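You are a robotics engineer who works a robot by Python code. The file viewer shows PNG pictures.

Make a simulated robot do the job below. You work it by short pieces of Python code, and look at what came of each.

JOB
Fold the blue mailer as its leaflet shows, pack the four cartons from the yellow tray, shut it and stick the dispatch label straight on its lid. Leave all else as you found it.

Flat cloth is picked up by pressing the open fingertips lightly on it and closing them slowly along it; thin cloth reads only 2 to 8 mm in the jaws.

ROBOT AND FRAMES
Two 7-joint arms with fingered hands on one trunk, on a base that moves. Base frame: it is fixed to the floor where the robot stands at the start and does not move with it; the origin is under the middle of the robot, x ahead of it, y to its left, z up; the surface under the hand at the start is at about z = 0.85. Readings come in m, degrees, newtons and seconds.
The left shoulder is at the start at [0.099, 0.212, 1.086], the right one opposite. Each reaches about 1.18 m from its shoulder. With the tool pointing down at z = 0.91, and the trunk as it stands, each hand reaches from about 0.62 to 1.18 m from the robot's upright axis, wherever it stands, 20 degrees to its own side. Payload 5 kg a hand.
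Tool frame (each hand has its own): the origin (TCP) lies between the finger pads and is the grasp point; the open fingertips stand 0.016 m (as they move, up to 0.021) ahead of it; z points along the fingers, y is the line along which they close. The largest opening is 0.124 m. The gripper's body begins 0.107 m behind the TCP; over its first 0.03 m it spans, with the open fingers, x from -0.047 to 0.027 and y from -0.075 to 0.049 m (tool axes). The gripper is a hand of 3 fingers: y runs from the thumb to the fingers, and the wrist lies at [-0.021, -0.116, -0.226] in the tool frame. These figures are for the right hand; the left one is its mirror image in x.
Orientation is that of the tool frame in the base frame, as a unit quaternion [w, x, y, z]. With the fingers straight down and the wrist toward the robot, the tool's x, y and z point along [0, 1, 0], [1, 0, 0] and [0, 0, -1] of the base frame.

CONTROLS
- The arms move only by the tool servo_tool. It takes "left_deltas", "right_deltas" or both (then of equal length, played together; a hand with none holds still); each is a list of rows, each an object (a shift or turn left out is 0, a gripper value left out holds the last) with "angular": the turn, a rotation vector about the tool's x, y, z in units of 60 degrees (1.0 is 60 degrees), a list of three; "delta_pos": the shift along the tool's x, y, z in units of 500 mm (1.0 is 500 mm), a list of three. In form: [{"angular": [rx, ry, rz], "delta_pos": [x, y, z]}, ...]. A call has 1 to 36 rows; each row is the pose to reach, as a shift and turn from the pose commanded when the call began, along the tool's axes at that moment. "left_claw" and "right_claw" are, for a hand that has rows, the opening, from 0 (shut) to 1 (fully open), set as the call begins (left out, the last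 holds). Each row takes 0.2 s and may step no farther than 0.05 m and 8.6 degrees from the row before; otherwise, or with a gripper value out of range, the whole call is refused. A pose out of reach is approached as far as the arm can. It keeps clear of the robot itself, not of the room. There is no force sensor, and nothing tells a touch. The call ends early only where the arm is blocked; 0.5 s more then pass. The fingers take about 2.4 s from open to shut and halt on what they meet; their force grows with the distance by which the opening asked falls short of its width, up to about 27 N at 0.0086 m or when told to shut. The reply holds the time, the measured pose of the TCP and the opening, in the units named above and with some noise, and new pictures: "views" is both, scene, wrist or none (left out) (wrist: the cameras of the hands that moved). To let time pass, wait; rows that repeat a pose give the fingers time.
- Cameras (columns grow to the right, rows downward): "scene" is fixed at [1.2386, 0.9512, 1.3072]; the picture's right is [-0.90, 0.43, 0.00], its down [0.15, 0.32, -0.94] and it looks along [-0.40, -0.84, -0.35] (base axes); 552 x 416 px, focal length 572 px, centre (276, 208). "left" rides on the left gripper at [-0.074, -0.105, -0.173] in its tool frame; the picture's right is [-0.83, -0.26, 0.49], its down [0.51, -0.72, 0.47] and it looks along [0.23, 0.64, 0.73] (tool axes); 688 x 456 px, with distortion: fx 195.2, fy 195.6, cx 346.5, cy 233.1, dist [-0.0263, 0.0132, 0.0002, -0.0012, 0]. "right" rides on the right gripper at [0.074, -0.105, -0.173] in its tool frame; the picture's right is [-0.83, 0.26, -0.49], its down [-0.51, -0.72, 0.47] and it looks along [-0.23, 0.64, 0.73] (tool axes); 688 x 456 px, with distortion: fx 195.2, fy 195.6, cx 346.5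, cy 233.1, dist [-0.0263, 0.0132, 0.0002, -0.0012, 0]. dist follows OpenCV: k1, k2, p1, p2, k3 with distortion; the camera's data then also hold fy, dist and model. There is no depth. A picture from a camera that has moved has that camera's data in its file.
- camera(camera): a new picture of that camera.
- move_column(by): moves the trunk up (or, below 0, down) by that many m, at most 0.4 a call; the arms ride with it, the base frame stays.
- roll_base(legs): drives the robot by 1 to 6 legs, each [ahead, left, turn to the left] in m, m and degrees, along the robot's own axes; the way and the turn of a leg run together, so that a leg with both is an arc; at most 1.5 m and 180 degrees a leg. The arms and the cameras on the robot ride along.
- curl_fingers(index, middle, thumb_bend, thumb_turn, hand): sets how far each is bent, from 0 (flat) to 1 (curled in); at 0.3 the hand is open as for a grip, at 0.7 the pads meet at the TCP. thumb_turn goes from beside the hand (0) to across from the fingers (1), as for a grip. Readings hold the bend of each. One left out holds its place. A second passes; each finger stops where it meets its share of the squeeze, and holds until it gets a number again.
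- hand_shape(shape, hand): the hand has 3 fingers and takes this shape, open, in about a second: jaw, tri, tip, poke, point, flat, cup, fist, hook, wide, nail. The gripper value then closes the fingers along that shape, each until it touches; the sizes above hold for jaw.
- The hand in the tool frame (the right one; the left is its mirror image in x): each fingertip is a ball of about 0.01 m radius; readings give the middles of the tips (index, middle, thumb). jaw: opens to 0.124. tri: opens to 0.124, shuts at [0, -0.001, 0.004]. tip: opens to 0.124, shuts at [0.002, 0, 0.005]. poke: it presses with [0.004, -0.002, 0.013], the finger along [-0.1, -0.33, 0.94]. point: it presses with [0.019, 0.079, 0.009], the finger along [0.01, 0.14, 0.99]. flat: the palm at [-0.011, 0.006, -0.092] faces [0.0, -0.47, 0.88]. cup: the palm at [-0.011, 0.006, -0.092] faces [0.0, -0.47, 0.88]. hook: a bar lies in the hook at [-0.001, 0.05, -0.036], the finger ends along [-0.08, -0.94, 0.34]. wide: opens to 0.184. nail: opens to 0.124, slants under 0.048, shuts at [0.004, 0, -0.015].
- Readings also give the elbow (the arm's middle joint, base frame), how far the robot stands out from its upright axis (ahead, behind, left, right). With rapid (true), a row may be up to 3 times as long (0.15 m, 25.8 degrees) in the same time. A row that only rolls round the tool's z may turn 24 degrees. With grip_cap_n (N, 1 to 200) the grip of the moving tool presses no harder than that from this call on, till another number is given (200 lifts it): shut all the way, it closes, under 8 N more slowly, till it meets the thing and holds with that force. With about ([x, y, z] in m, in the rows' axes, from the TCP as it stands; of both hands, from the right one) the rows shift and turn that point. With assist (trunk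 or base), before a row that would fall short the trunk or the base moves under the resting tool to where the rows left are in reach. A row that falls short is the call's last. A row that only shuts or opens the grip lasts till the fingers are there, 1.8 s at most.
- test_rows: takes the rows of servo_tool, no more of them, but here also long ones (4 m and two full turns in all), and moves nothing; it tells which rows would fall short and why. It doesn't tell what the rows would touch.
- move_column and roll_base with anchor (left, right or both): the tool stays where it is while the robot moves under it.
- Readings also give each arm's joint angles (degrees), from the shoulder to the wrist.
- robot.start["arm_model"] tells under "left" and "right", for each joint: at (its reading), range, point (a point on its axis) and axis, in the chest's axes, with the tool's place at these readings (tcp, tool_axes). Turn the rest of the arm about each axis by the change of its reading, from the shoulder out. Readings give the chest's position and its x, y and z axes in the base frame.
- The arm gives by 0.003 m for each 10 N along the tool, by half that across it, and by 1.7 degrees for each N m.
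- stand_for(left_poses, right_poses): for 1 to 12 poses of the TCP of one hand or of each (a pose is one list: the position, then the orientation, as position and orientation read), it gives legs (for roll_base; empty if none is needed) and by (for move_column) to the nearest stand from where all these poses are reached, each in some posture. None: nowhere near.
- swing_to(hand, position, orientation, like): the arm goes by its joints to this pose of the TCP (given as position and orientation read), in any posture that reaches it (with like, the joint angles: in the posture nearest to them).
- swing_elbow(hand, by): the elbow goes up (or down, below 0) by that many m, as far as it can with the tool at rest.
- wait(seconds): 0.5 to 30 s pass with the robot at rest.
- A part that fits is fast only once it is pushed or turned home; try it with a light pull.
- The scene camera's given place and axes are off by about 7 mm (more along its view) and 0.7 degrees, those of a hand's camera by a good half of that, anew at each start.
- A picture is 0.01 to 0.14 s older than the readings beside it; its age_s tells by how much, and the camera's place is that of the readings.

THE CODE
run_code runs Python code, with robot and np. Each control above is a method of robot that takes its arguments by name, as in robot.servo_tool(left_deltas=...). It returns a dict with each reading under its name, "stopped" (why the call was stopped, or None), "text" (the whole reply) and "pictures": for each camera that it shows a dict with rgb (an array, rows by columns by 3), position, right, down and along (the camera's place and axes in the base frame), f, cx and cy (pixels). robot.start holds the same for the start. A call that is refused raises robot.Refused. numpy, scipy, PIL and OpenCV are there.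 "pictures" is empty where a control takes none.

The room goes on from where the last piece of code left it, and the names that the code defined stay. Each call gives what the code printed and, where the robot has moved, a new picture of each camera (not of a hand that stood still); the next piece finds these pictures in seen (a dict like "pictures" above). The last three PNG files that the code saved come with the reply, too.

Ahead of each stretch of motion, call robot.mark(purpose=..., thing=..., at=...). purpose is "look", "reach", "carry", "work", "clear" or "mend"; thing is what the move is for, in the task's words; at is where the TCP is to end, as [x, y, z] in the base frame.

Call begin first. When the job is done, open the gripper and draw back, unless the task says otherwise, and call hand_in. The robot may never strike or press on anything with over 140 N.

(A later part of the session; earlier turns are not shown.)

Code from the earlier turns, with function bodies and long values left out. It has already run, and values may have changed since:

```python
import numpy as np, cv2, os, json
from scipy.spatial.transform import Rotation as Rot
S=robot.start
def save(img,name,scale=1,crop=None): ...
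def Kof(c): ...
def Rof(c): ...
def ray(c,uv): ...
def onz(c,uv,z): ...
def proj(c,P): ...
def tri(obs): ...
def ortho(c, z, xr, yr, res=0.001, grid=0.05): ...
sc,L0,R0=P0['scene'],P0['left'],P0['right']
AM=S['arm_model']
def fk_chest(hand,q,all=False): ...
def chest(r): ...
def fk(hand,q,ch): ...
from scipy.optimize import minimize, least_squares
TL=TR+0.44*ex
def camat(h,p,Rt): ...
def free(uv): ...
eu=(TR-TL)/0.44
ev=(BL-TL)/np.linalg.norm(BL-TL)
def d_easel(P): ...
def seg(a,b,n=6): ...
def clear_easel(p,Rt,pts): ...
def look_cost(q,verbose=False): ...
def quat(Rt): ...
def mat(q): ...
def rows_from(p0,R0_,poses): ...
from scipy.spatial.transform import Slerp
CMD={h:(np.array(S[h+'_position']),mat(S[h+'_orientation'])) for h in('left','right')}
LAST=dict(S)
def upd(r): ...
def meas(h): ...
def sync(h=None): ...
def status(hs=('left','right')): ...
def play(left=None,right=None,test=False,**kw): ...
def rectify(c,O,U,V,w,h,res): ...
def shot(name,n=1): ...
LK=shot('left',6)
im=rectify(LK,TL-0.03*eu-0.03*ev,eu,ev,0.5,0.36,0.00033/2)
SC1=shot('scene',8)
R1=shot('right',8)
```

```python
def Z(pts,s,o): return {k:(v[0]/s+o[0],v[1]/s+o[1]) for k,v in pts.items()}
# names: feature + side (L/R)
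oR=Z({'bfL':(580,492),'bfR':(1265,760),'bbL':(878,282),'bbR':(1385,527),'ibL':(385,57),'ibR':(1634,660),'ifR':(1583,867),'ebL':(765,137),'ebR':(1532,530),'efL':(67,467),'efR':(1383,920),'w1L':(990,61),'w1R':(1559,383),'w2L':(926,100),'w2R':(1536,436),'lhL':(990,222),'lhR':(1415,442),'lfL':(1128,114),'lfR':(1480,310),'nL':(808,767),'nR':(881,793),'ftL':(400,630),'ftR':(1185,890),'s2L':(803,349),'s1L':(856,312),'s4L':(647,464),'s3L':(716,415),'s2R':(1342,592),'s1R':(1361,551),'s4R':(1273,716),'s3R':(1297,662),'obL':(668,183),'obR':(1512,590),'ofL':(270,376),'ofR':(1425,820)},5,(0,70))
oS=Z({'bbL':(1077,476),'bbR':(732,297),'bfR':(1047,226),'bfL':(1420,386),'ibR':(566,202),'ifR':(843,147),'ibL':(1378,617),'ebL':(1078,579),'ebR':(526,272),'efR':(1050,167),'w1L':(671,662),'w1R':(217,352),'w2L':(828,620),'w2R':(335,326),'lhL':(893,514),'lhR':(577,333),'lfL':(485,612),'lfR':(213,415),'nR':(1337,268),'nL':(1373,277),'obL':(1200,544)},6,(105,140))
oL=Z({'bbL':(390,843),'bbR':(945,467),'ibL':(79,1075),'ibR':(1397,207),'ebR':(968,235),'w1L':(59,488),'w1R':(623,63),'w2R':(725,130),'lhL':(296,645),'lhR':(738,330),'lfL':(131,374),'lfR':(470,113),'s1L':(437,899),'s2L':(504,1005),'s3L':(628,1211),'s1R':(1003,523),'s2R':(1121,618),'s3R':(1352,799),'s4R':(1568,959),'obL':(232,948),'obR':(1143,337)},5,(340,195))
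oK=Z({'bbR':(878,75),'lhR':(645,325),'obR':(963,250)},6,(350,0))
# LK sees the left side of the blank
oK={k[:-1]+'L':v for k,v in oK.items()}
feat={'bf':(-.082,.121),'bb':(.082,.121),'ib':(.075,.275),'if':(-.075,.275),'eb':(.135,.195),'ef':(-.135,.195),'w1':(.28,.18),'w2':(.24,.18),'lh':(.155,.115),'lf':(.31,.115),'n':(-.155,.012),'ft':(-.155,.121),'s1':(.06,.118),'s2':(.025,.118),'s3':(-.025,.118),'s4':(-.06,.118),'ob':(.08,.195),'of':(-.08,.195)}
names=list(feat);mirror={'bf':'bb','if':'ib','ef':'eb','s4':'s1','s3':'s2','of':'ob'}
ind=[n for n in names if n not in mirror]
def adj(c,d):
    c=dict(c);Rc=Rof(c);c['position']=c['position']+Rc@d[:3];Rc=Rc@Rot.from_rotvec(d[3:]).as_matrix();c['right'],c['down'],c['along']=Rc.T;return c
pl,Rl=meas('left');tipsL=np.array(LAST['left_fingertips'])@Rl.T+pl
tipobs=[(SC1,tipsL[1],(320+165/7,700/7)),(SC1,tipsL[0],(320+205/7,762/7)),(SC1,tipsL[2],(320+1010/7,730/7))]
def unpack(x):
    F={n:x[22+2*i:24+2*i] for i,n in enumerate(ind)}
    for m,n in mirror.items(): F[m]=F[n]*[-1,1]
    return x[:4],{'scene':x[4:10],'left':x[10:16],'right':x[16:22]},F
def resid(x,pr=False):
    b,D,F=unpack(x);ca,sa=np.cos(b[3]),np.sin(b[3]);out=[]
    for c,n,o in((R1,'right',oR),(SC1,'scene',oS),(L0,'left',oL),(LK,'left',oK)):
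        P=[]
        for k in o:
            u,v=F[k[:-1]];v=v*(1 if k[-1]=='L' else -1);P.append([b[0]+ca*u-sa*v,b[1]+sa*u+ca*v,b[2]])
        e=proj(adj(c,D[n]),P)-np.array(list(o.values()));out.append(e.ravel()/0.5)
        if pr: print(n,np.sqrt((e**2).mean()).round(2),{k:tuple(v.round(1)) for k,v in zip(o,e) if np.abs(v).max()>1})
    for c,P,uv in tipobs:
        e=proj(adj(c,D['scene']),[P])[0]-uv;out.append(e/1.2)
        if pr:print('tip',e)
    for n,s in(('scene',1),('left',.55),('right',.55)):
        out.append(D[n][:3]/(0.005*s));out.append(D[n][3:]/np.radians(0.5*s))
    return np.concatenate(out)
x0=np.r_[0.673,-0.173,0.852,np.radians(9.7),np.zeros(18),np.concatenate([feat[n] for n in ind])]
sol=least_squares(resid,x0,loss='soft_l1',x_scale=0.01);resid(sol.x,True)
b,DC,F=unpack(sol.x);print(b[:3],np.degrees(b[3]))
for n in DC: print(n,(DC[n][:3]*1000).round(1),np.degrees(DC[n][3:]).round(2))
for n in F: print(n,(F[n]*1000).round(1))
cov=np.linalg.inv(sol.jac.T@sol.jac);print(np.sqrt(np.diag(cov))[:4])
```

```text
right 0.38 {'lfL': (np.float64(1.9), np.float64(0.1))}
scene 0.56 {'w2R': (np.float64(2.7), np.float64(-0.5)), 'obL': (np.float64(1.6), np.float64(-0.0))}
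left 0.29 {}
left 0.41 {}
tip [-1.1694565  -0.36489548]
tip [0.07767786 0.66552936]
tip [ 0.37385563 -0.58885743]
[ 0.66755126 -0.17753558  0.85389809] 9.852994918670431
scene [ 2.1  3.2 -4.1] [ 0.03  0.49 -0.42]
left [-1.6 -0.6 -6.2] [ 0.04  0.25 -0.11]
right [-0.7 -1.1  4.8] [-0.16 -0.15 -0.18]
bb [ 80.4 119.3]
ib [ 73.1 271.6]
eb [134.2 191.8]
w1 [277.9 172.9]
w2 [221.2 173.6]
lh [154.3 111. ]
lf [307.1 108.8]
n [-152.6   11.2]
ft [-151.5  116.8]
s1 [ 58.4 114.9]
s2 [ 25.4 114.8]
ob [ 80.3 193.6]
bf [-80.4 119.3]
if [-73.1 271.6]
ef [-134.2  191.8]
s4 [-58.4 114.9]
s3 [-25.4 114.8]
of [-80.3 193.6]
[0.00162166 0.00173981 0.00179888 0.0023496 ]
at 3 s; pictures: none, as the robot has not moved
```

```python
def fix(c,name): return adj(c,DC[name])
BOX={'o':np.array([b[0],b[1],b[2]]),'a':b[3]}
def RB(): return Rot.from_euler('z',BOX['a']).as_matrix()
def B(u,v,w=0): return BOX['o']+RB()@np.array([u,v,w])
def toB(P): return (np.array(P)-BOX['o'])@RB()
Rdown=np.array([[0,1,0],[1,0,0],[0,0,-1.]]).T
def ori(yaw=0,pitch=0,roll=0):
    # yaw: tool y relative to the box's u; pitch>0 swings the fingers (z) forward along tool y; roll about horizontal tool y
    return RB()@Rot.from_euler('ZYX',[yaw,-pitch,0],degrees=True).as_matrix()@Rdown if roll==0 else RB()@Rot.from_euler('ZXY',[yaw,roll,-pitch],degrees=True).as_matrix()@Rdown
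def P7(p,Rm): return np.r_[p,quat(Rm)].round(4).tolist()
rp=[P7(B(-0.13,-0.05,0.0),ori(0,-10)),P7(B(-0.05,-0.05,0.07),ori(0,0)),P7(B(0,-0.25,0.0),ori(90,-10)),P7(B(0,-0.1,0.04),ori(90)),P7(B(0.25,-0.15,0.0),ori(90,-10)),P7(B(0.35,-0.03,0.0),ori(0,10)),P7(B(0.08,-0.05,0.25),ori(30,10))]
lp=[P7(B(0,0.05,0.01),ori(-70)),P7(B(0,0.25,0.0),ori(-90,-10)),P7(B(0,0.1,0.04),ori(-90)),P7(B(0.1,0.1,0.15),ori(-60))]
print(robot.stand_for(left_poses=lp,right_poses=rp)['text'])
for p in rp: print(p[:3],robot.stand_for(right_poses=[p])['text'])
for q4 in (2,60,90,120,144):
    o=fk_chest('right',[0,0,0,q4,0,0,0],True);print(q4,np.linalg.norm(o[2][5]-o[2][1]).round(3))
print(onz(fix(R1,'right'),[(345,368),(305,348),(0,155),(100/5+0,70+490/5),(930/5,70+985/5)],0.852))
```

```text
legs: [[0.15, 0.15, 0.0]]
by: -0.2
[0.548, -0.249, 0.8539] legs: []
by: 0.0
[0.6268, -0.2354, 0.9239] legs: []
by: 0.0
[0.7103, -0.4238, 0.8539] legs: []
by: 0.0
[0.6847, -0.2761, 0.8939] legs: []
by: 0.0
[0.9395, -0.2825, 0.8539] legs: [[0.15, 0.0, 0.0]]
by: 0.0
[1.0175, -0.1472, 0.8539] legs: [[0.075, 0.0, 0.0]]
by: 0.0
[0.7549, -0.2131, 1.1039] legs: []
by: 0.0
2 0.921
60 0.833
90 0.702
120 0.523
144 0.354
[[ 0.42169333 -0.61602146  0.852     ]
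 [ 0.42680344 -0.52375813  0.852     ]
 [ 0.50716051  0.00647938  0.852     ]
 [ 0.50133927 -0.01804557  0.852     ]
 [ 0.46779727 -0.27217956  0.852     ]]
at 3 s; pictures: scene
```

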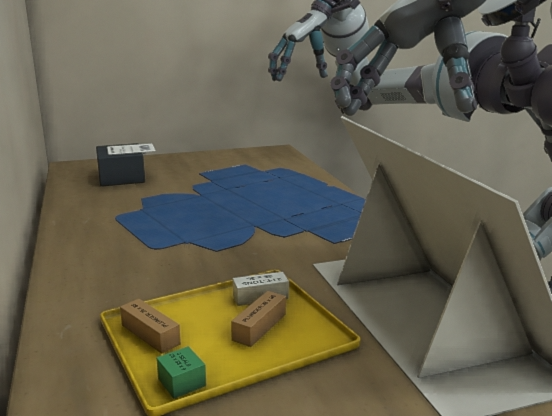

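```python
def view_tool(c,p,Rt,x0,yr=(-0.2,0.12),zr=(-0.27,0.04),res=0.0004):
    ys=np.arange(yr[0],yr[1],res);zs=np.arange(zr[0],zr[1],res)
    Y,Zz=np.meshgrid(ys,zs)
    P=np.c_[np.full(Y.size,x0),Y.ravel(),Zz.ravel()]@Rt.T+p
    uv=(proj(c,P)-0.5).astype(np.float32)
    im=np.ascontiguousarray(cv2.remap(c['rgb'],uv[:,0].reshape(Y.shape),uv[:,1].reshape(Y.shape),cv2.INTER_CUBIC))
    for y in np.arange(np.ceil(yr[0]/0.02)*0.02,yr[1],0.02):
        cv2.putText(im,f'{y*1000:.0f}',(int((y-yr[0])/res)-10,12),0,0.4,(255,255,0),1)
        for z in np.arange(np.ceil(zr[0]/0.02)*0.02,zr[1],0.02):
            cv2.drawMarker(im,(int(round((y-yr[0])/res)),int(round((z-zr[0])/res))),(255,255,0),cv2.MARKER_CROSS,5,1)
            cv2.putText(im,f'{z*1000:.0f}',(0,int((z-zr[0])/res)+4),0,0.4,(255,255,0),1)
    return im
save(view_tool(fix(sc,'scene'),np.array(S['left_position']),mat(S['left_orientation']),0.01,res=0.0003),'a.png')
save(R1['rgb'],'b.png',8,(295,165,455,385))
def ik(h,p,Rt,ch,q0,w=0.0,iters=60):
    q=np.array(q0,float);rg=np.array(AM[h]['range']);mid=rg.mean(1);half=(rg[:,1]-rg[:,0])/2
    for i in range(iters):
        t,Rc,pts,ax=fk(h,q,ch)
        e=np.r_[p-t,Rot.from_matrix(Rt@Rc.T).as_rotvec()*0.3]
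        J=np.r_[np.cross(ax,t-pts).T,ax.T*0.3]
        Jp=J.T@np.linalg.inv(J@J.T+1e-5*np.eye(6))
        g=-((q-mid)/half)**3/half*57
        dq=Jp@e+w*(np.eye(7)-Jp@J)@g
        dq*=min(1,0.3/max(np.abs(dq).max(),1e-9))
        q=np.clip(q+np.degrees(dq),rg[:,0],rg[:,1])
    return q,np.linalg.norm(e),pts,np.minimum(q-rg[:,0],rg[:,1]-q).min()
q,e,pts,mg=ik('left',*meas('left'),chest(LAST),S['left_joint angles'],0.3,200);print(q.round(),e,pts[3].round(3),LAST['left_joint angles'])
for h,ps in(('right',rp),('left',lp)):
    for p in ps:
        q,e,pts,mg=ik(h,np.array(p[:3]),mat(p[3:]),chest(LAST),LAST[h+'_joint angles'],0.3,200);print(h,np.round(p[:3],2),q.round(),round(e,4),'elbow',pts[3].round(2),'wrist',pts[5].round(2),'margin',mg.round())
```

```text
[123.  60. -49. 100.  75. -86. -34.] 3.003504923426626e-06 [0.362 0.611 1.105] [124.8, 60.3, -51.4, 99.7, 75.3, -85.2, -33.7]
right [ 0.55 -0.25  0.85] [ -4. 114.  34. 140.  70. -57.  65.] 0.0 elbow [ 0.26 -0.64  1.24] wrist [ 0.48 -0.28  1.1 ] margin 4.0
right [ 0.63 -0.24  0.92] [ -4. 117.  41. 134.  69. -54.  65.] 0.0 elbow [ 0.27 -0.63  1.26] wrist [ 0.52 -0.28  1.15] margin 10.0
right [ 0.71 -0.42  0.85] [-26. 118.  51.  89. 131. -73. -86.] 0.0 elbow [ 0.33 -0.62  1.19] wrist [ 0.74 -0.49  1.1 ] margin 29.0
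right [ 0.68 -0.28  0.89] [-29. 121.  59.  99. 138. -66. -76.] 0.0 elbow [ 0.35 -0.61  1.19] wrist [ 0.73 -0.39  1.12] margin 26.0
right [ 0.94 -0.28  0.85] [-49. 147.  76.  42. 128. -85. -90.] 0.0649 elbow [ 0.52 -0.44  1.12] wrist [ 0.96 -0.42  1.09] margin 0.0
right [ 1.02 -0.15  0.85] [-42. 147.  64.  75.  69. -37.  51.] 0.0198 elbow [ 0.51 -0.45  1.16] wrist [ 0.87 -0.21  1.06] margin 0.0
right [ 0.75 -0.21  1.1 ] [-11. 121.  61. 107. 109. -46.   5.] 0.0 elbow [ 0.31 -0.61  1.27] wrist [ 0.65 -0.33  1.31] margin 26.0
left [ 0.66 -0.13  0.86] [109.  27. -72. 113.  67. -71.  22.] 0.0 elbow [0.52 0.4  0.98] wrist [ 0.62 -0.02  1.09] margin 31.0
left [0.62 0.07 0.85] [108.  46. -68. 118.  88. -77. -12.] 0.0 elbow [0.44 0.53 1.  ] wrist [0.63 0.15 1.1 ] margin 26.0
left [ 0.65 -0.08  0.89] [109.  32. -67. 111.  85. -71.  -5.] 0.0 elbow [0.51 0.44 0.99] wrist [0.65 0.04 1.12] margin 33.0
left [ 0.75 -0.06  1.  ] [120.  30. -66. 102.  76. -77.  21.] 0.0 elbow [0.53 0.42 1.07] wrist [0.69 0.04 1.23] margin 38.0
at 3 s; pictures: a.png, b.png
```

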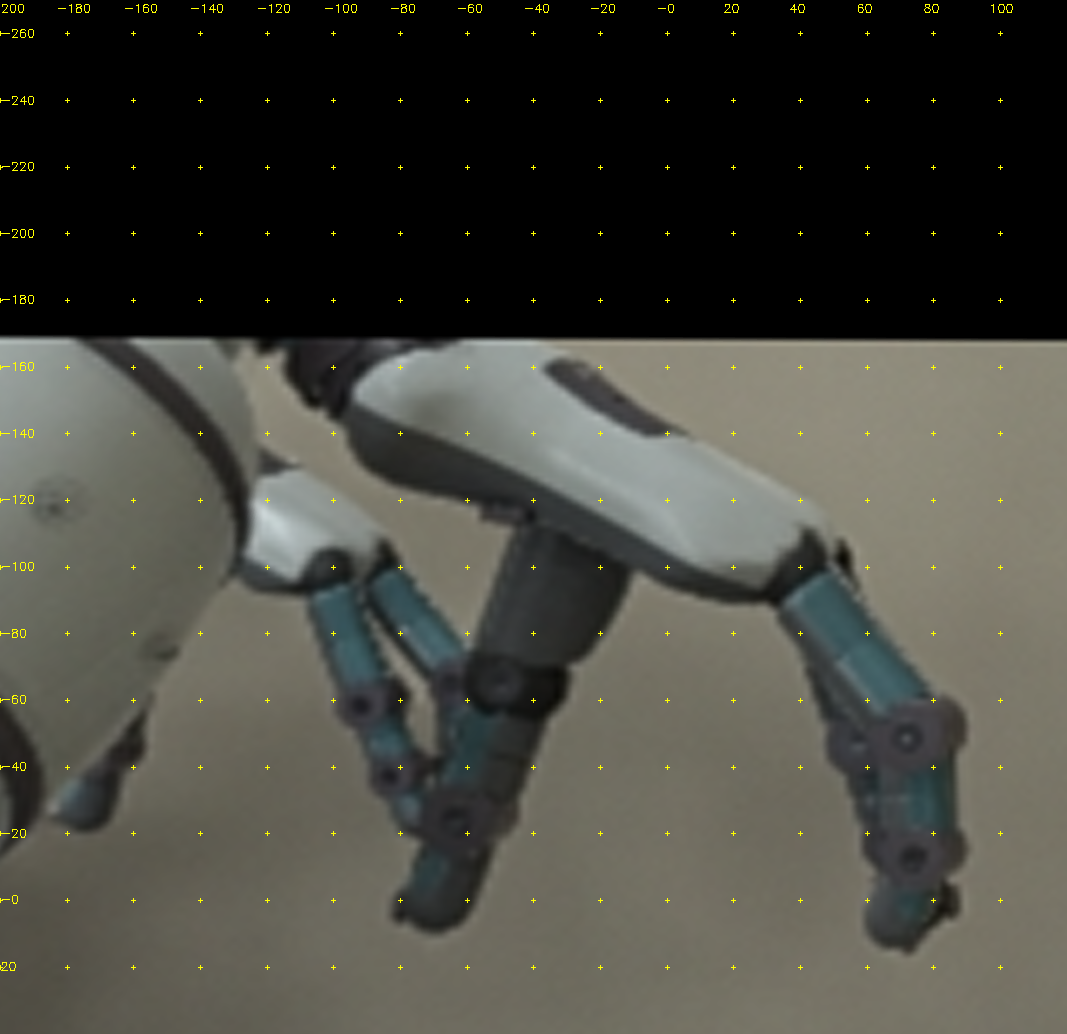

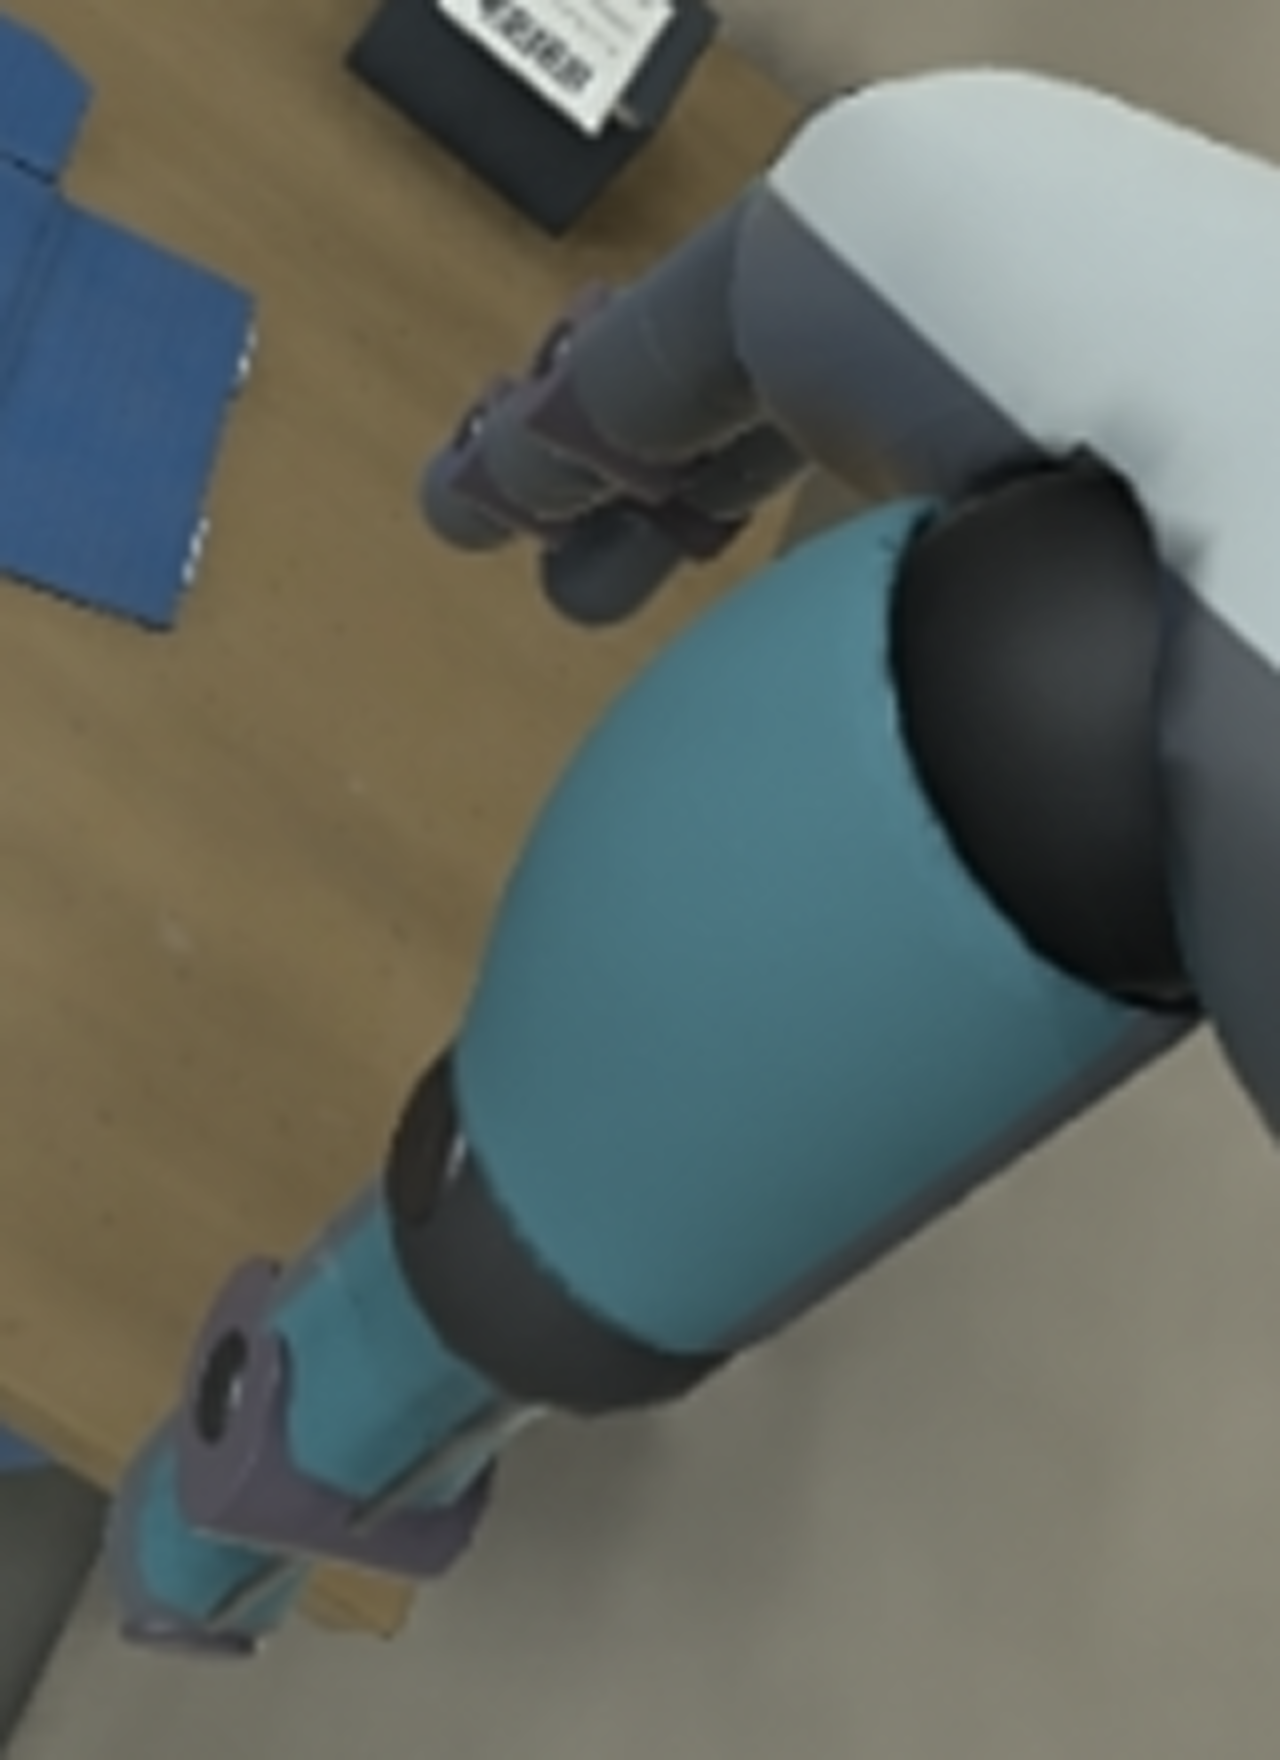

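```python
from scipy.interpolate import PchipInterpolator
from scipy.spatial.transform import RotationSpline
def path(h,wps,n=None,start=None,v=0.035,w=6.5,ease=True):
    p0,R0_=start or CMD[h]
    Ps=np.array([p0]+[x[0] for x in wps]);Rs=Rot.from_matrix([R0_]+[x[1] for x in wps])
    d=np.maximum(np.linalg.norm(np.diff(Ps,axis=0),axis=1)/v,np.degrees((Rs[:-1].inv()*Rs[1:]).magnitude())/w)+1e-3
    T=np.r_[0,np.cumsum(d)]
    fp=PchipInterpolator(T,Ps) if len(wps)>1 else (lambda t:Ps[0]+(Ps[1]-Ps[0])*t/T[-1]);fr=Slerp(T,Rs)
    m=n or max(1,int(np.ceil(T[-1]*(1.1 if ease else 1))))
    while True:
        s=np.linspace(0,1,m+1)
        if ease: s=s-0.35*np.sin(2*np.pi*s)/(2*np.pi)
        ts=np.clip(s*T[-1],0,T[-1]);out=[(np.array(fp(t)),fr(t).as_matrix()) for t in ts]
        ok=all(np.linalg.norm(a[0]-b_[0])<0.049 and np.degrees(Rot.from_matrix(a[1].T@b_[1]).magnitude())<8.45 for a,b_ in zip(out[:-1],out[1:]))
        if ok: return out[1:]
        m+=1
def both(lw,rw,**kw):
    a=path('left',lw,**kw);b_=path('right',rw,**kw);n=max(len(a),len(b_))
    return path('left',lw,n=n,**kw),path('right',rw,n=n,**kw)
HP=np.array([[0,0.075,0.005],[0,-0.075,0.005],[0,0.08,-0.05],[0,-0.05,-0.06],[0,0.04,-0.10],[-0.074,-0.105,-0.173]])
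def armpts(h,p,Rt,pts):
    hp=HP*([1,1,1] if h=='left' else [-1,1,1])
    sg=1 if h=='left' else -1
    a=np.r_[seg(pts[1],pts[3]),seg(pts[3],pts[5]),seg(pts[5],p+Rt@[0.02*sg,-0.075,-0.17],3)]
    palm=np.array([[0.01*sg,-0.05,-0.14],[0.01*sg,-0.01,-0.12],[0.01*sg,0.025,-0.105]])@Rt.T+p
    return np.r_[a,palm,hp@Rt.T+p],np.r_[np.full(12,0.07),[0.07,0.06,0.05],[0.035]*3,[0.015]*5,0.03]
def simarm(h,poses,q=None,ch=None):
    q=np.array(LAST[h+'_joint angles'] if q is None else q,float);ch=ch or chest(LAST);out=[]
    for p,Rt in poses:
        q,e,pts,mg=ik(h,p,Rt,ch,q,0.3,12);q,e,pts,mg=ik(h,p,Rt,ch,q,0.0,8);out.append((q,e,pts,mg,p,Rt))
    return out
def check(left=None,right=None,ql=None,qr=None,ch=None):
    res={}
    n=max(len(left or []),len(right or []))
    for h,ps,q in(('left',left,ql),('right',right,qr)):
        moving=bool(ps);ps=list(ps or [CMD[h]]);ps+= [ps[-1]]*(n-len(ps))
        o=simarm(h,ps,q,ch);A=[armpts(h,x[4],x[5],x[2]) for x in o];res[h]=(o,A)
        de=[(d_easel(a)-r_).min() for a,r_ in A]
        dw=[((a[:,1]+0.787+0.125*a[:,0])-r_).min() for a,r_ in A]
        dt=[(a[:15,2]-r_[:15]-0.852).min() for a,r_ in A]
        if moving: print(h,'n',len(ps),'err',round(max(x[1] for x in o),4),'margin',round(min(x[3] for x in o)),'easel',round(min(de),3),'@',int(np.argmin(de)),'wall',round(min(dw),3),'table',round(min(dt),3),'q end',o[-1][0].round(),'elbow',o[-1][2][3].round(2))
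    dd=[(np.linalg.norm(a[0][:,None]-b_[0][None],axis=2)-a[1][:,None]-b_[1][None]).min() for a,b_ in zip(res['left'][1],res['right'][1])]
    print('arm-arm',round(min(dd),3),'@',int(np.argmin(dd)))
    return res
lw=[(np.array([0.70,0.22,1.20]),Slerp([0,1],Rot.from_matrix([CMD['left'][1],ori(0,0)]))(0.35).as_matrix()),(np.array([0.58,0.0,1.10]),ori(-10,0)),(B(-0.135,0.06,0.05),ori(0,0))]
rw=[(B(0.0,-0.08,0.06),ori(60,0))]
a,b_=both(lw,rw);rs_=check(a,b_)
play(a,b_,test=True)
for yaw in(45,60,90):
  for q0 in ([100,40,68,115,88,-77,-12],[30,75,52,130,88,-100,0]):
    q,e,pts,mg=ik('right',B(0,-0.08,0.01),ori(yaw),chest(LAST),q0,0.3,300);print(yaw,q.round(),round(e,4),pts[3].round(2),mg.round())
```

```text
left n 23 err 0.0 margin 12 easel 0.064 @ 8 wall 0.579 table 0.172 q end [ 138.   11.  -95.  128.   68. -102.  125.] elbow [0.56 0.27 1.2 ]
right n 23 err 0.0 margin 12 easel 0.344 @ 22 wall 0.04 table 0.091 q end [-20. 116.  53. 110. 125. -49. -40.] elbow [ 0.31 -0.63  1.21]
arm-arm 0.089 @ 22
every row is in reach
left fingertips at the last pose, as now bent (base frame): [[0.596, -0.138, 0.9], [0.593, -0.113, 0.899], [0.454, -0.153, 0.902]]
right fingertips at the last pose, as now bent (base frame): [[0.697, -0.186, 0.911], [0.721, -0.194, 0.91], [0.656, -0.323, 0.913]]
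45 [ 93.  65. -50. 115.  89. -67. -12.] 0.0 [ 0.3  -0.64  0.99] 29.0
45 [-19. 116.  47. 115. 109. -38. -17.] 0.0 [ 0.3  -0.63  1.21] 29.0
60 [ 94.  63. -51. 110.  98. -72. -30.] 0.0 [ 0.31 -0.63  0.99] 34.0
60 [-24. 116.  52. 110. 123. -45. -41.] 0.0 [ 0.31 -0.63  1.19] 31.0
90 [101.  58. -57. 101. 111. -85. -60.] 0.0 [ 0.36 -0.6   0.99] 30.0
90 [-31. 122.  59. 101. 137. -63. -75.] 0.0 [ 0.36 -0.6   1.19] 25.0
at 3 s; pictures: scene
```

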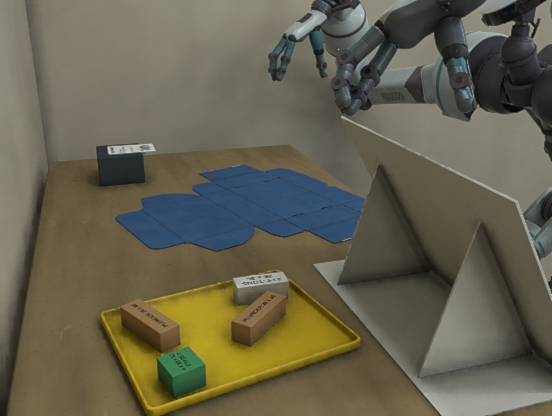

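```python
pR=B(0.0,-0.09,0.09);RR=ori(60,0)
qR,e,pts,mg=ik('right',pR,RR,chest(LAST),[94,63,-51,110,98,-72,-30],0.3,300);print(qR.round(),e)
qa=np.array(LAST['right_joint angles'])
for s in np.linspace(0,1,11):
    p,Rt,pts,_=fk('right',qa+(qR-qa)*s,chest(LAST));a,r_=armpts('right',p,Rt,pts)
    print(round(s,1),p.round(3),Rt[:,2].round(2),'elbow',pts[3].round(3),'wall',round(((a[:,1]+0.787+0.125*a[:,0])-r_).min(),3))
```

```text
[102.  63. -50. 109. 103. -78. -28.] 1.8292202818847223e-06
0.0 [ 0.471 -0.469  1.088] [-0.  0. -1.] elbow [ 0.111 -0.682  0.997] wall 0.049
0.1 [ 0.493 -0.457  1.07 ] [-0.03  0.02 -1.  ] elbow [ 0.128 -0.678  0.986] wall 0.055
0.2 [ 0.515 -0.441  1.054] [-0.04  0.04 -1.  ] elbow [ 0.148 -0.675  0.977] wall 0.061
0.3 [ 0.538 -0.423  1.038] [-0.06  0.05 -1.  ] elbow [ 0.169 -0.67   0.97 ] wall 0.068
0.4 [ 0.561 -0.402  1.023] [-0.06  0.06 -1.  ] elbow [ 0.191 -0.665  0.967] wall 0.076
0.5 [ 0.583 -0.378  1.009] [-0.07  0.06 -1.  ] elbow [ 0.214 -0.659  0.966] wall 0.084
0.6 [ 0.605 -0.354  0.996] [-0.06  0.06 -1.  ] elbow [ 0.238 -0.653  0.969] wall 0.093
0.7 [ 0.626 -0.329  0.983] [-0.05  0.05 -1.  ] elbow [ 0.262 -0.647  0.976] wall 0.103
0.8 [ 0.646 -0.306  0.97 ] [-0.04  0.04 -1.  ] elbow [ 0.285 -0.64   0.986] wall 0.112
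0.9 [ 0.665 -0.284  0.957] [-0.02  0.02 -1.  ] elbow [ 0.306 -0.634  1.   ] wall 0.122
1.0 [ 0.683 -0.266  0.944] [ 0. -0. -1.] elbow [ 0.326 -0.627  1.017] wall 0.131
at 3 s; pictures: none, as the robot has not moved
```

```python
robot.mark(purpose='reach',thing='blue mailer (hold its base)',at=pR.round(3).tolist())
r=robot.swing_to(hand='right',position=pR.tolist(),orientation=quat(RR).tolist(),like=qR.tolist());upd(r);CMD['right']=(pR,RR)
status(('right',))
robot.mark(purpose='reach',thing='front wall of the blue mailer',at=B(-0.135,0.06,0.05).round(3).tolist())
r=robot.hand_shape(shape='nail',hand='left');upd(r);print(r['text'])
R2=shot('right',4);SC2=shot('scene',4)
save(SC2['rgb'],'a.png',7,(320,0,490,130))
```

```text
t 7.9 stopped None
right [ 0.6833 -0.2654  0.9441] err mm [0.3 0.8 0.2] deg [-0.2  0.  -0.1] gap 0.1236 q [99.8, 62.3, -47.3, 108.6, 101.8, -79.0, -27.3] elbow [0.3267, -0.6238, 1.0067] bend [0.3, 0.3, 0.3, 0.97]
t: 8.8
left_position: [0.7995, 0.4023, 1.1826]
left_orientation: [-0.146, 0.902, 0.278, 0.295]
left_finger_gap: 0.1164
left_shape: nail
left_bend: [0.31, 0.92, 0.3, 0.97]
left_fingertips: [[0.0002, 0.0716, 0.003], [0.0125, -0.004, -0.0552], [0.0001, -0.0719, 0.0017]]
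left_joint angles: [125.0, 60.1, -51.4, 99.6, 75.1, -85.4, -33.6]
left_elbow: [0.3613, 0.6118, 1.1126]
right_position: [0.6829, -0.2655, 0.9443]
right_orientation: [0.0, 0.176, 0.984, -0.001]
right_finger_gap: 0.1236
right_shape: jaw
right_bend: [0.3, 0.3, 0.3, 0.97]
right_fingertips: [[0.0095, 0.071, 0.004], [-0.0165, 0.0722, 0.0049], [0.0006, -0.0722, 0.0026]]
right_joint angles: [99.7, 62.4, -47.3, 108.6, 101.7, -79.0, -27.3]
right_elbow: [0.3313, -0.6244, 1.0061]
trunk travel left (down, up): [-0.284, 0.28]
robot x, y, heading: [-0.0023, -0.0005, 0.3]
stands out: [0.859, 0.296, 0.705, 0.717]
chest position: [0.0809, 0.001, 1.1061]
chest axes: [[0.8114, 0.0, -0.5845], [0.0, 1.0, 0.0], [0.5845, 0.0, 0.8114]]
at 10 s; pictures: scene, right, left, a.png
```

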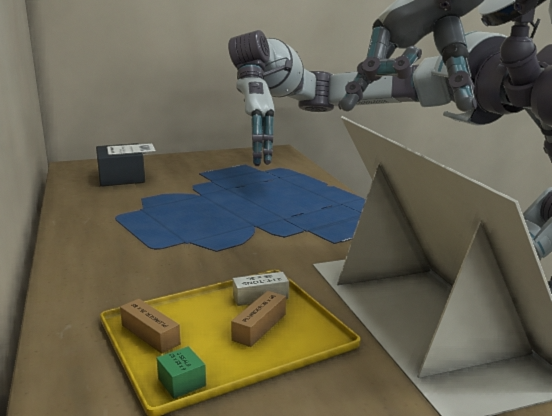

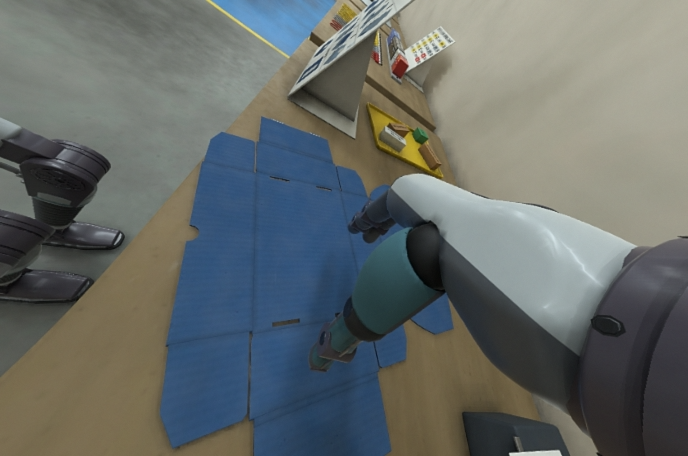

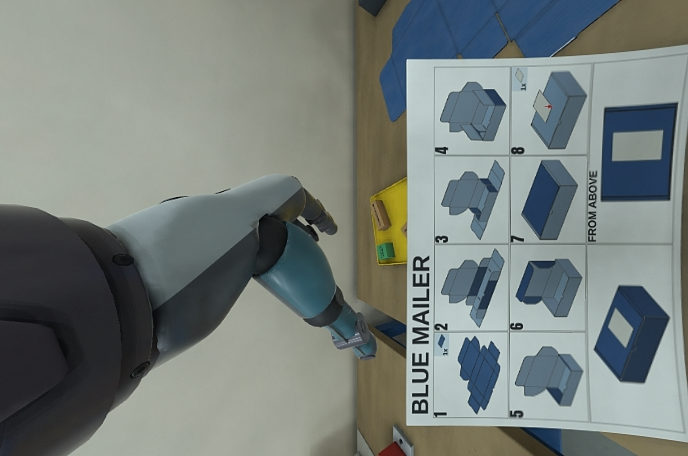

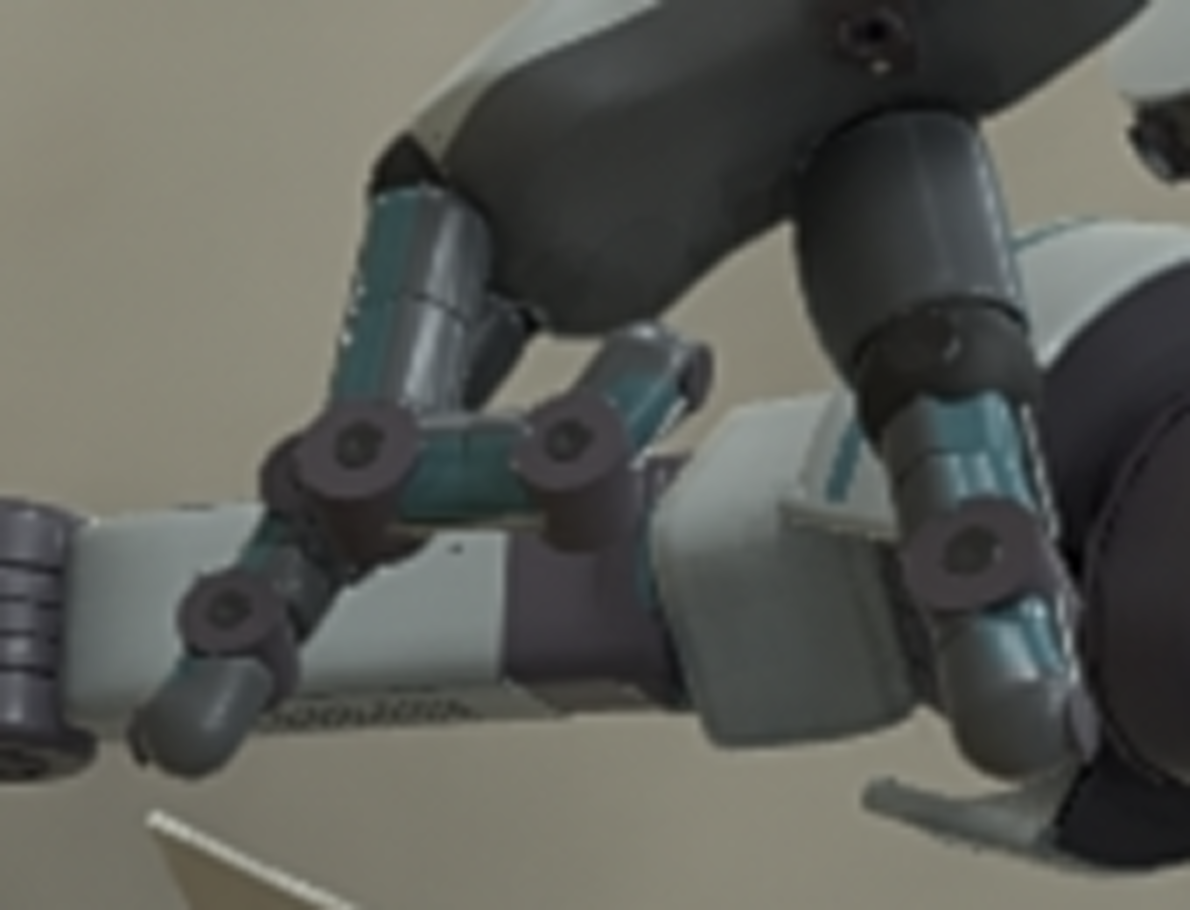

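```python
save(R2['rgb'],'a.png',6,(170,105,400,280))
save(R2['rgb'],'b.png',6,(150,300,420,456))
save(SC2['rgb'],'c.png',12,(225,100,305,180))
```

```text
at 10 s; pictures: a.png, b.png, c.png
```

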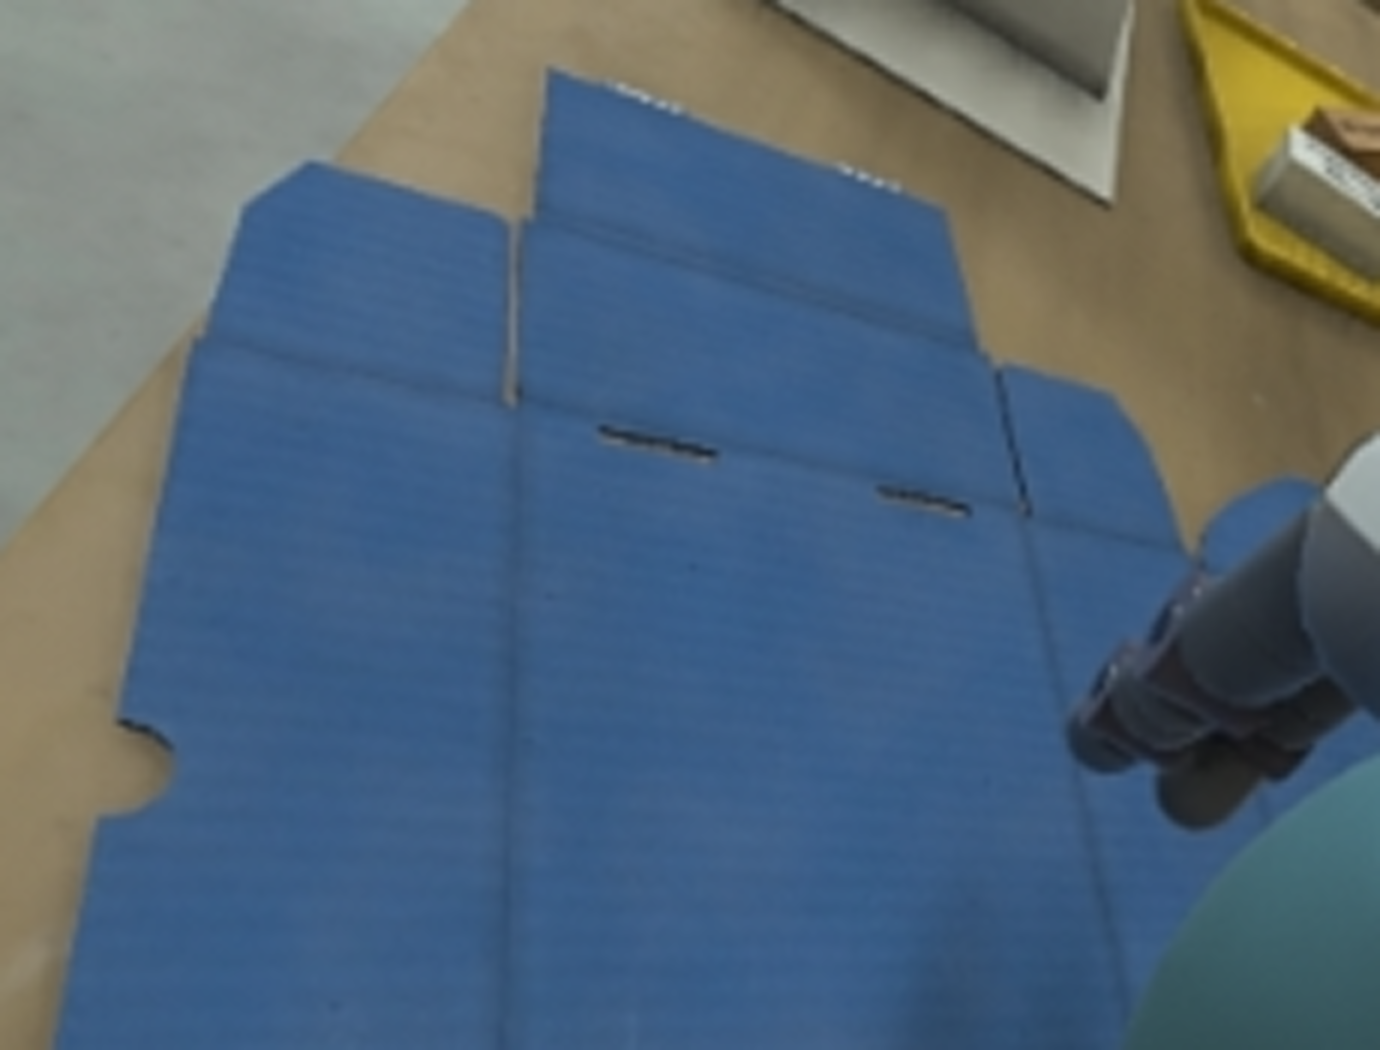

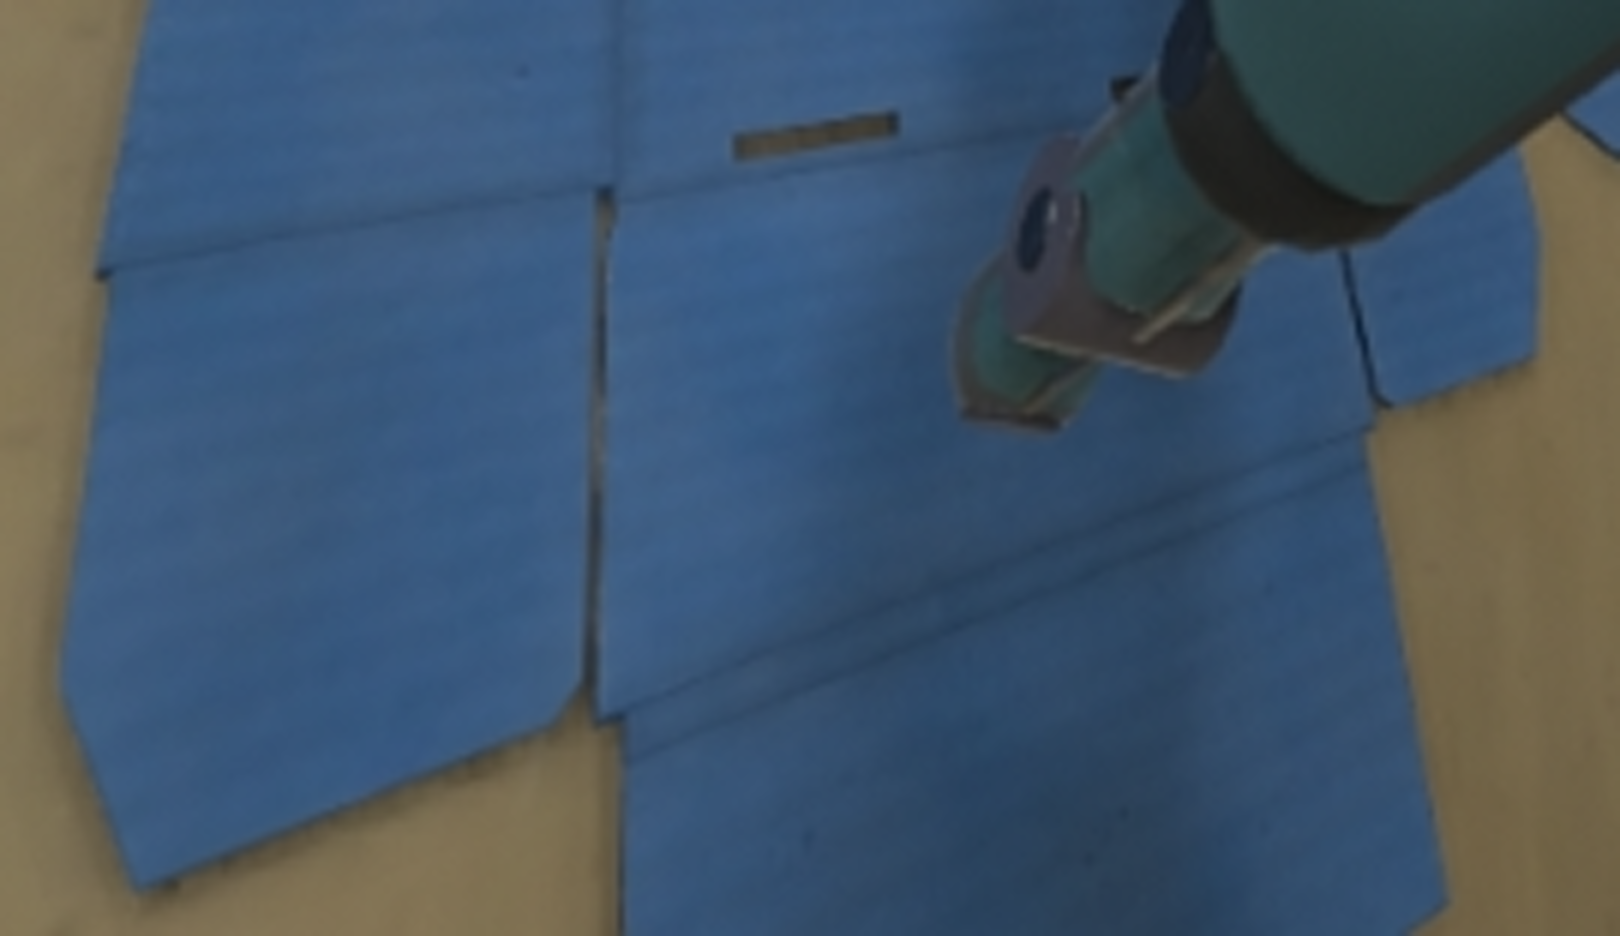

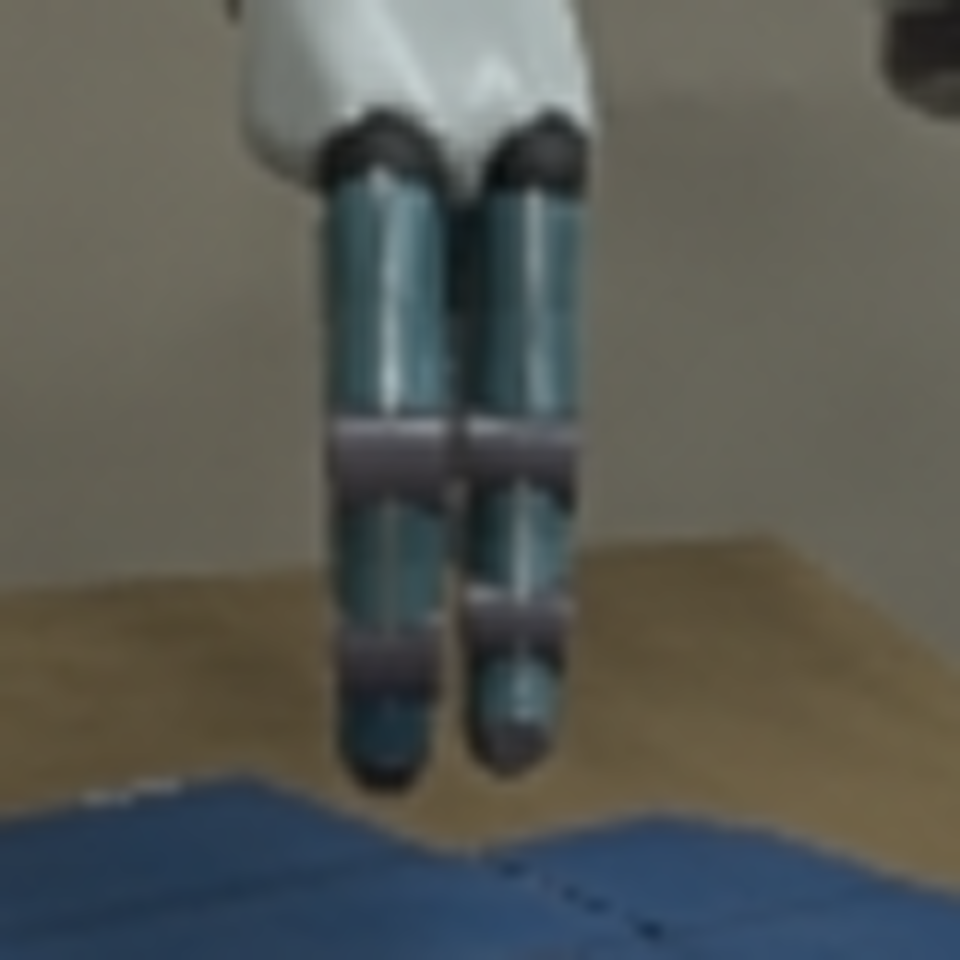

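```python
oR2=Z({'bfL':(515,402),'bbL':(1027,515),'ifL':(548,67),'ibL':(944,208),'efL':(308,161),'ebL':(1113,393),'ftL':(192,340),'nL':(119,718),'nR':(98,819),'s4L':(598,430),'s3L':(717,456),'s2L':(878,492),'s1L':(970,513),'ofL':(524,221),'obL':(988,357)},6,(170,105))
oR2.update(Z({'bfR':(615,203),'ftR':(96,275),'efR':(138,890),'ofR':(600,720),'obR':(1374,427),'ibR':(1448,903),'ebR':(1534,357),'s4R':(734,149),'s3R':(899,123)},6,(150,300)))
def tips(h,r=None):
    r=r or LAST;return np.array(r[h+'_fingertips'])@mat(r[h+'_orientation']).T+np.array(r[h+'_position'])
tR=tips('right')
tipobs=[(c,'scene',P,uv) for c,P,uv in tipobs[:3]]+[(SC2,'scene',tR[0],(225+510/12,100+735/12)),(SC2,'scene',tR[1],(225+385/12,100+748/12)),(R2,'right',tR[0],(170+1103/6,105+737/6)),(R2,'right',tR[1],(170+1197/6,105+790/6))]
views=[(R1,'right',oR),(SC1,'scene',oS),(L0,'left',oL),(LK,'left',oK),(R2,'right',oR2)]
def resid(x,pr=False):
    b,D,F=unpack(x);ca,sa=np.cos(b[3]),np.sin(b[3]);out=[]
    for c,n,o in views:
        P=[]
        for k in o:
            u,v=F[k[:-1]];v=v*(1 if k[-1]=='L' else -1);P.append([b[0]+ca*u-sa*v,b[1]+sa*u+ca*v,b[2]])
        e=proj(adj(c,D[n]),P)-np.array(list(o.values()));out.append(e.ravel()/0.5)
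        if pr: print(n,np.sqrt((e**2).mean()).round(2),{k:v.round(1).tolist() for k,v in zip(o,e) if np.abs(v).max()>1.2})
    for c,n,P,uv in tipobs:
        e=proj(adj(c,D[n]),[P])[0]-uv;out.append(e/0.9)
        if pr:print('tip',n,e.round(1))
    for n,s in(('scene',1),('left',.55),('right',.55)):
        out.append(D[n][:3]/(0.005*s));out.append(D[n][3:]/np.radians(0.5*s))
    return np.concatenate(out)
sol=least_squares(resid,sol.x,loss='soft_l1',x_scale=0.01);resid(sol.x,True)
b,DC,F=unpack(sol.x);print(b[:3],np.degrees(b[3]),np.sqrt(np.diag(np.linalg.inv(sol.jac.T@sol.jac)))[:4])
for n in DC: print(n,(DC[n][:3]*1000).round(1),np.degrees(DC[n][3:]).round(2))
print({n:(F[n]*1000).round(1).tolist() for n in ind})
BOX={'o':np.array(b[:3]),'a':b[3]}
lw=[(np.array([0.70,0.22,1.20]),Slerp([0,1],Rot.from_matrix([CMD['left'][1],ori(0,0)]))(0.35).as_matrix()),(np.array([0.58,0.0,1.10]),ori(-10,0)),(B(-0.135,0.055,0.04),ori(0,0))]
rw=[(B(0.0,-0.075,0.03),ori(60,0))]
a,b_=both(lw,rw);rs_=check(a,b_)
```

```text
right 0.41 {'lfL': [1.8, -0.2]}
scene 0.57 {'w2R': [2.8, -0.4], 'obL': [1.7, -0.1]}
left 0.27 {}
left 0.46 {}
right 0.32 {}
tip scene [-1.2 -0.1]
tip scene [0.2 1. ]
tip scene [ 0.9 -0.3]
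tip scene [0.6 0. ]
tip scene [-0.2 -0.3]
tip right [-0.  -1.1]
tip right [0.3 0.1]
[ 0.66973598 -0.18022631  0.85463435] 10.117179304582224 [0.0004314  0.00039125 0.00092461 0.00114731]
scene [ 6.4  2.9 -1.7] [ 0.07  0.18 -0.47]
left [-0.4 -2.9 -5.7] [-0.05  0.16 -0.34]
right [ 4.3 -3.9  6.5] [-0.24 -0.27 -0.47]
{'bb': [80.2, 119.5], 'ib': [73.1, 271.4], 'eb': [134.0, 192.0], 'w1': [277.5, 172.7], 'w2': [220.9, 173.4], 'lh': [154.0, 110.8], 'lf': [306.6, 108.7], 'n': [-152.1, 11.3], 'ft': [-151.9, 117.3], 's1': [58.4, 114.8], 's2': [25.4, 114.7], 'ob': [80.0, 193.7]}
left n 24 err 0.0 margin 12 easel 0.064 @ 8 wall 0.571 table 0.163 q end [ 137.   10.  -95.  127.   67. -102.  125.] elbow [0.57 0.26 1.19]
right n 24 err 0.0 margin 34 easel 0.345 @ 23 wall 0.132 table 0.072 q end [ 96.  63. -51. 110.  99. -73. -29.] elbow [ 0.32 -0.62  0.99]
arm-arm 0.083 @ 23
at 10 s; pictures: none, as the robot has not moved
```

```python
robot.mark(purpose='reach',thing='front wall of the blue mailer',at=lw[-1][0].round(3).tolist())
r=play(a,b_,left_claw=0.36,right_claw=0.3);status()
print(LAST['left_fingertips'],LAST['right_fingertips'])
print('L tips',(toB(tips('left'))*1000).round(1),'R tips',(toB(tips('right'))*1000).round(1))
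R3=shot('right',4);L3=shot('left',4)
uv=proj(fix(R3,'right'),tips('left')[[2]])[0];print(uv)
def zoom(c,uv,name,s=10,w=60,h=45):
    x0=int(np.clip(uv[0]-w,0,c['rgb'].shape[1]-2*w));y0=int(np.clip(uv[1]-h,0,c['rgb'].shape[0]-2*h));save(c['rgb'],name,s,(x0,y0,x0+2*w,y0+2*h));print(name,'offset',x0,y0,'scale',s)
zoom(R3,uv+[10,-10],'a.png')
```

```text
t 16.1 stopped None
left [ 0.5266 -0.149   0.8947] err mm [-0.6  0.8  0.1] deg [ 0.1  0.2 -0.1] gap 0.0447 q [139.2, 10.0, -96.7, 126.9, 68.3, -100.4, 125.5] elbow [0.5622, 0.2591, 1.2013] bend [0.66, 0.93, 0.47, 1.0]
right [ 0.6811 -0.2535  0.8845] err mm [-1.8  0.6 -0.1] deg [-0.1  0.1  0.2] gap 0.0366 q [94.8, 62.3, -49.1, 109.9, 98.6, -74.1, -28.9] elbow [0.3214, -0.6238, 0.9892] bend [0.58, 0.58, 0.59, 1.0]
[[-0.0035, 0.0312, -0.0149], [0.0127, -0.0042, -0.057], [-0.0035, -0.0329, -0.0167]] [[0.0077, 0.0283, 0.0051], [-0.0165, 0.0285, 0.0042], [-0.0001, -0.0286, 0.0041]]
L tips [[-104.2   52.3   54.8]
 [-139.4   68.5   97.1]
 [-168.3   52.4   56.9]] R tips [[  5.7 -45.8  24.7]
 [ 26.8 -57.6  25.6]
 [-15.8 -99.   25.8]]
[156.09579168 118.61519439]
a.png offset 106 63 scale 10
at 16 s; pictures: scene, right, left, a.png
```

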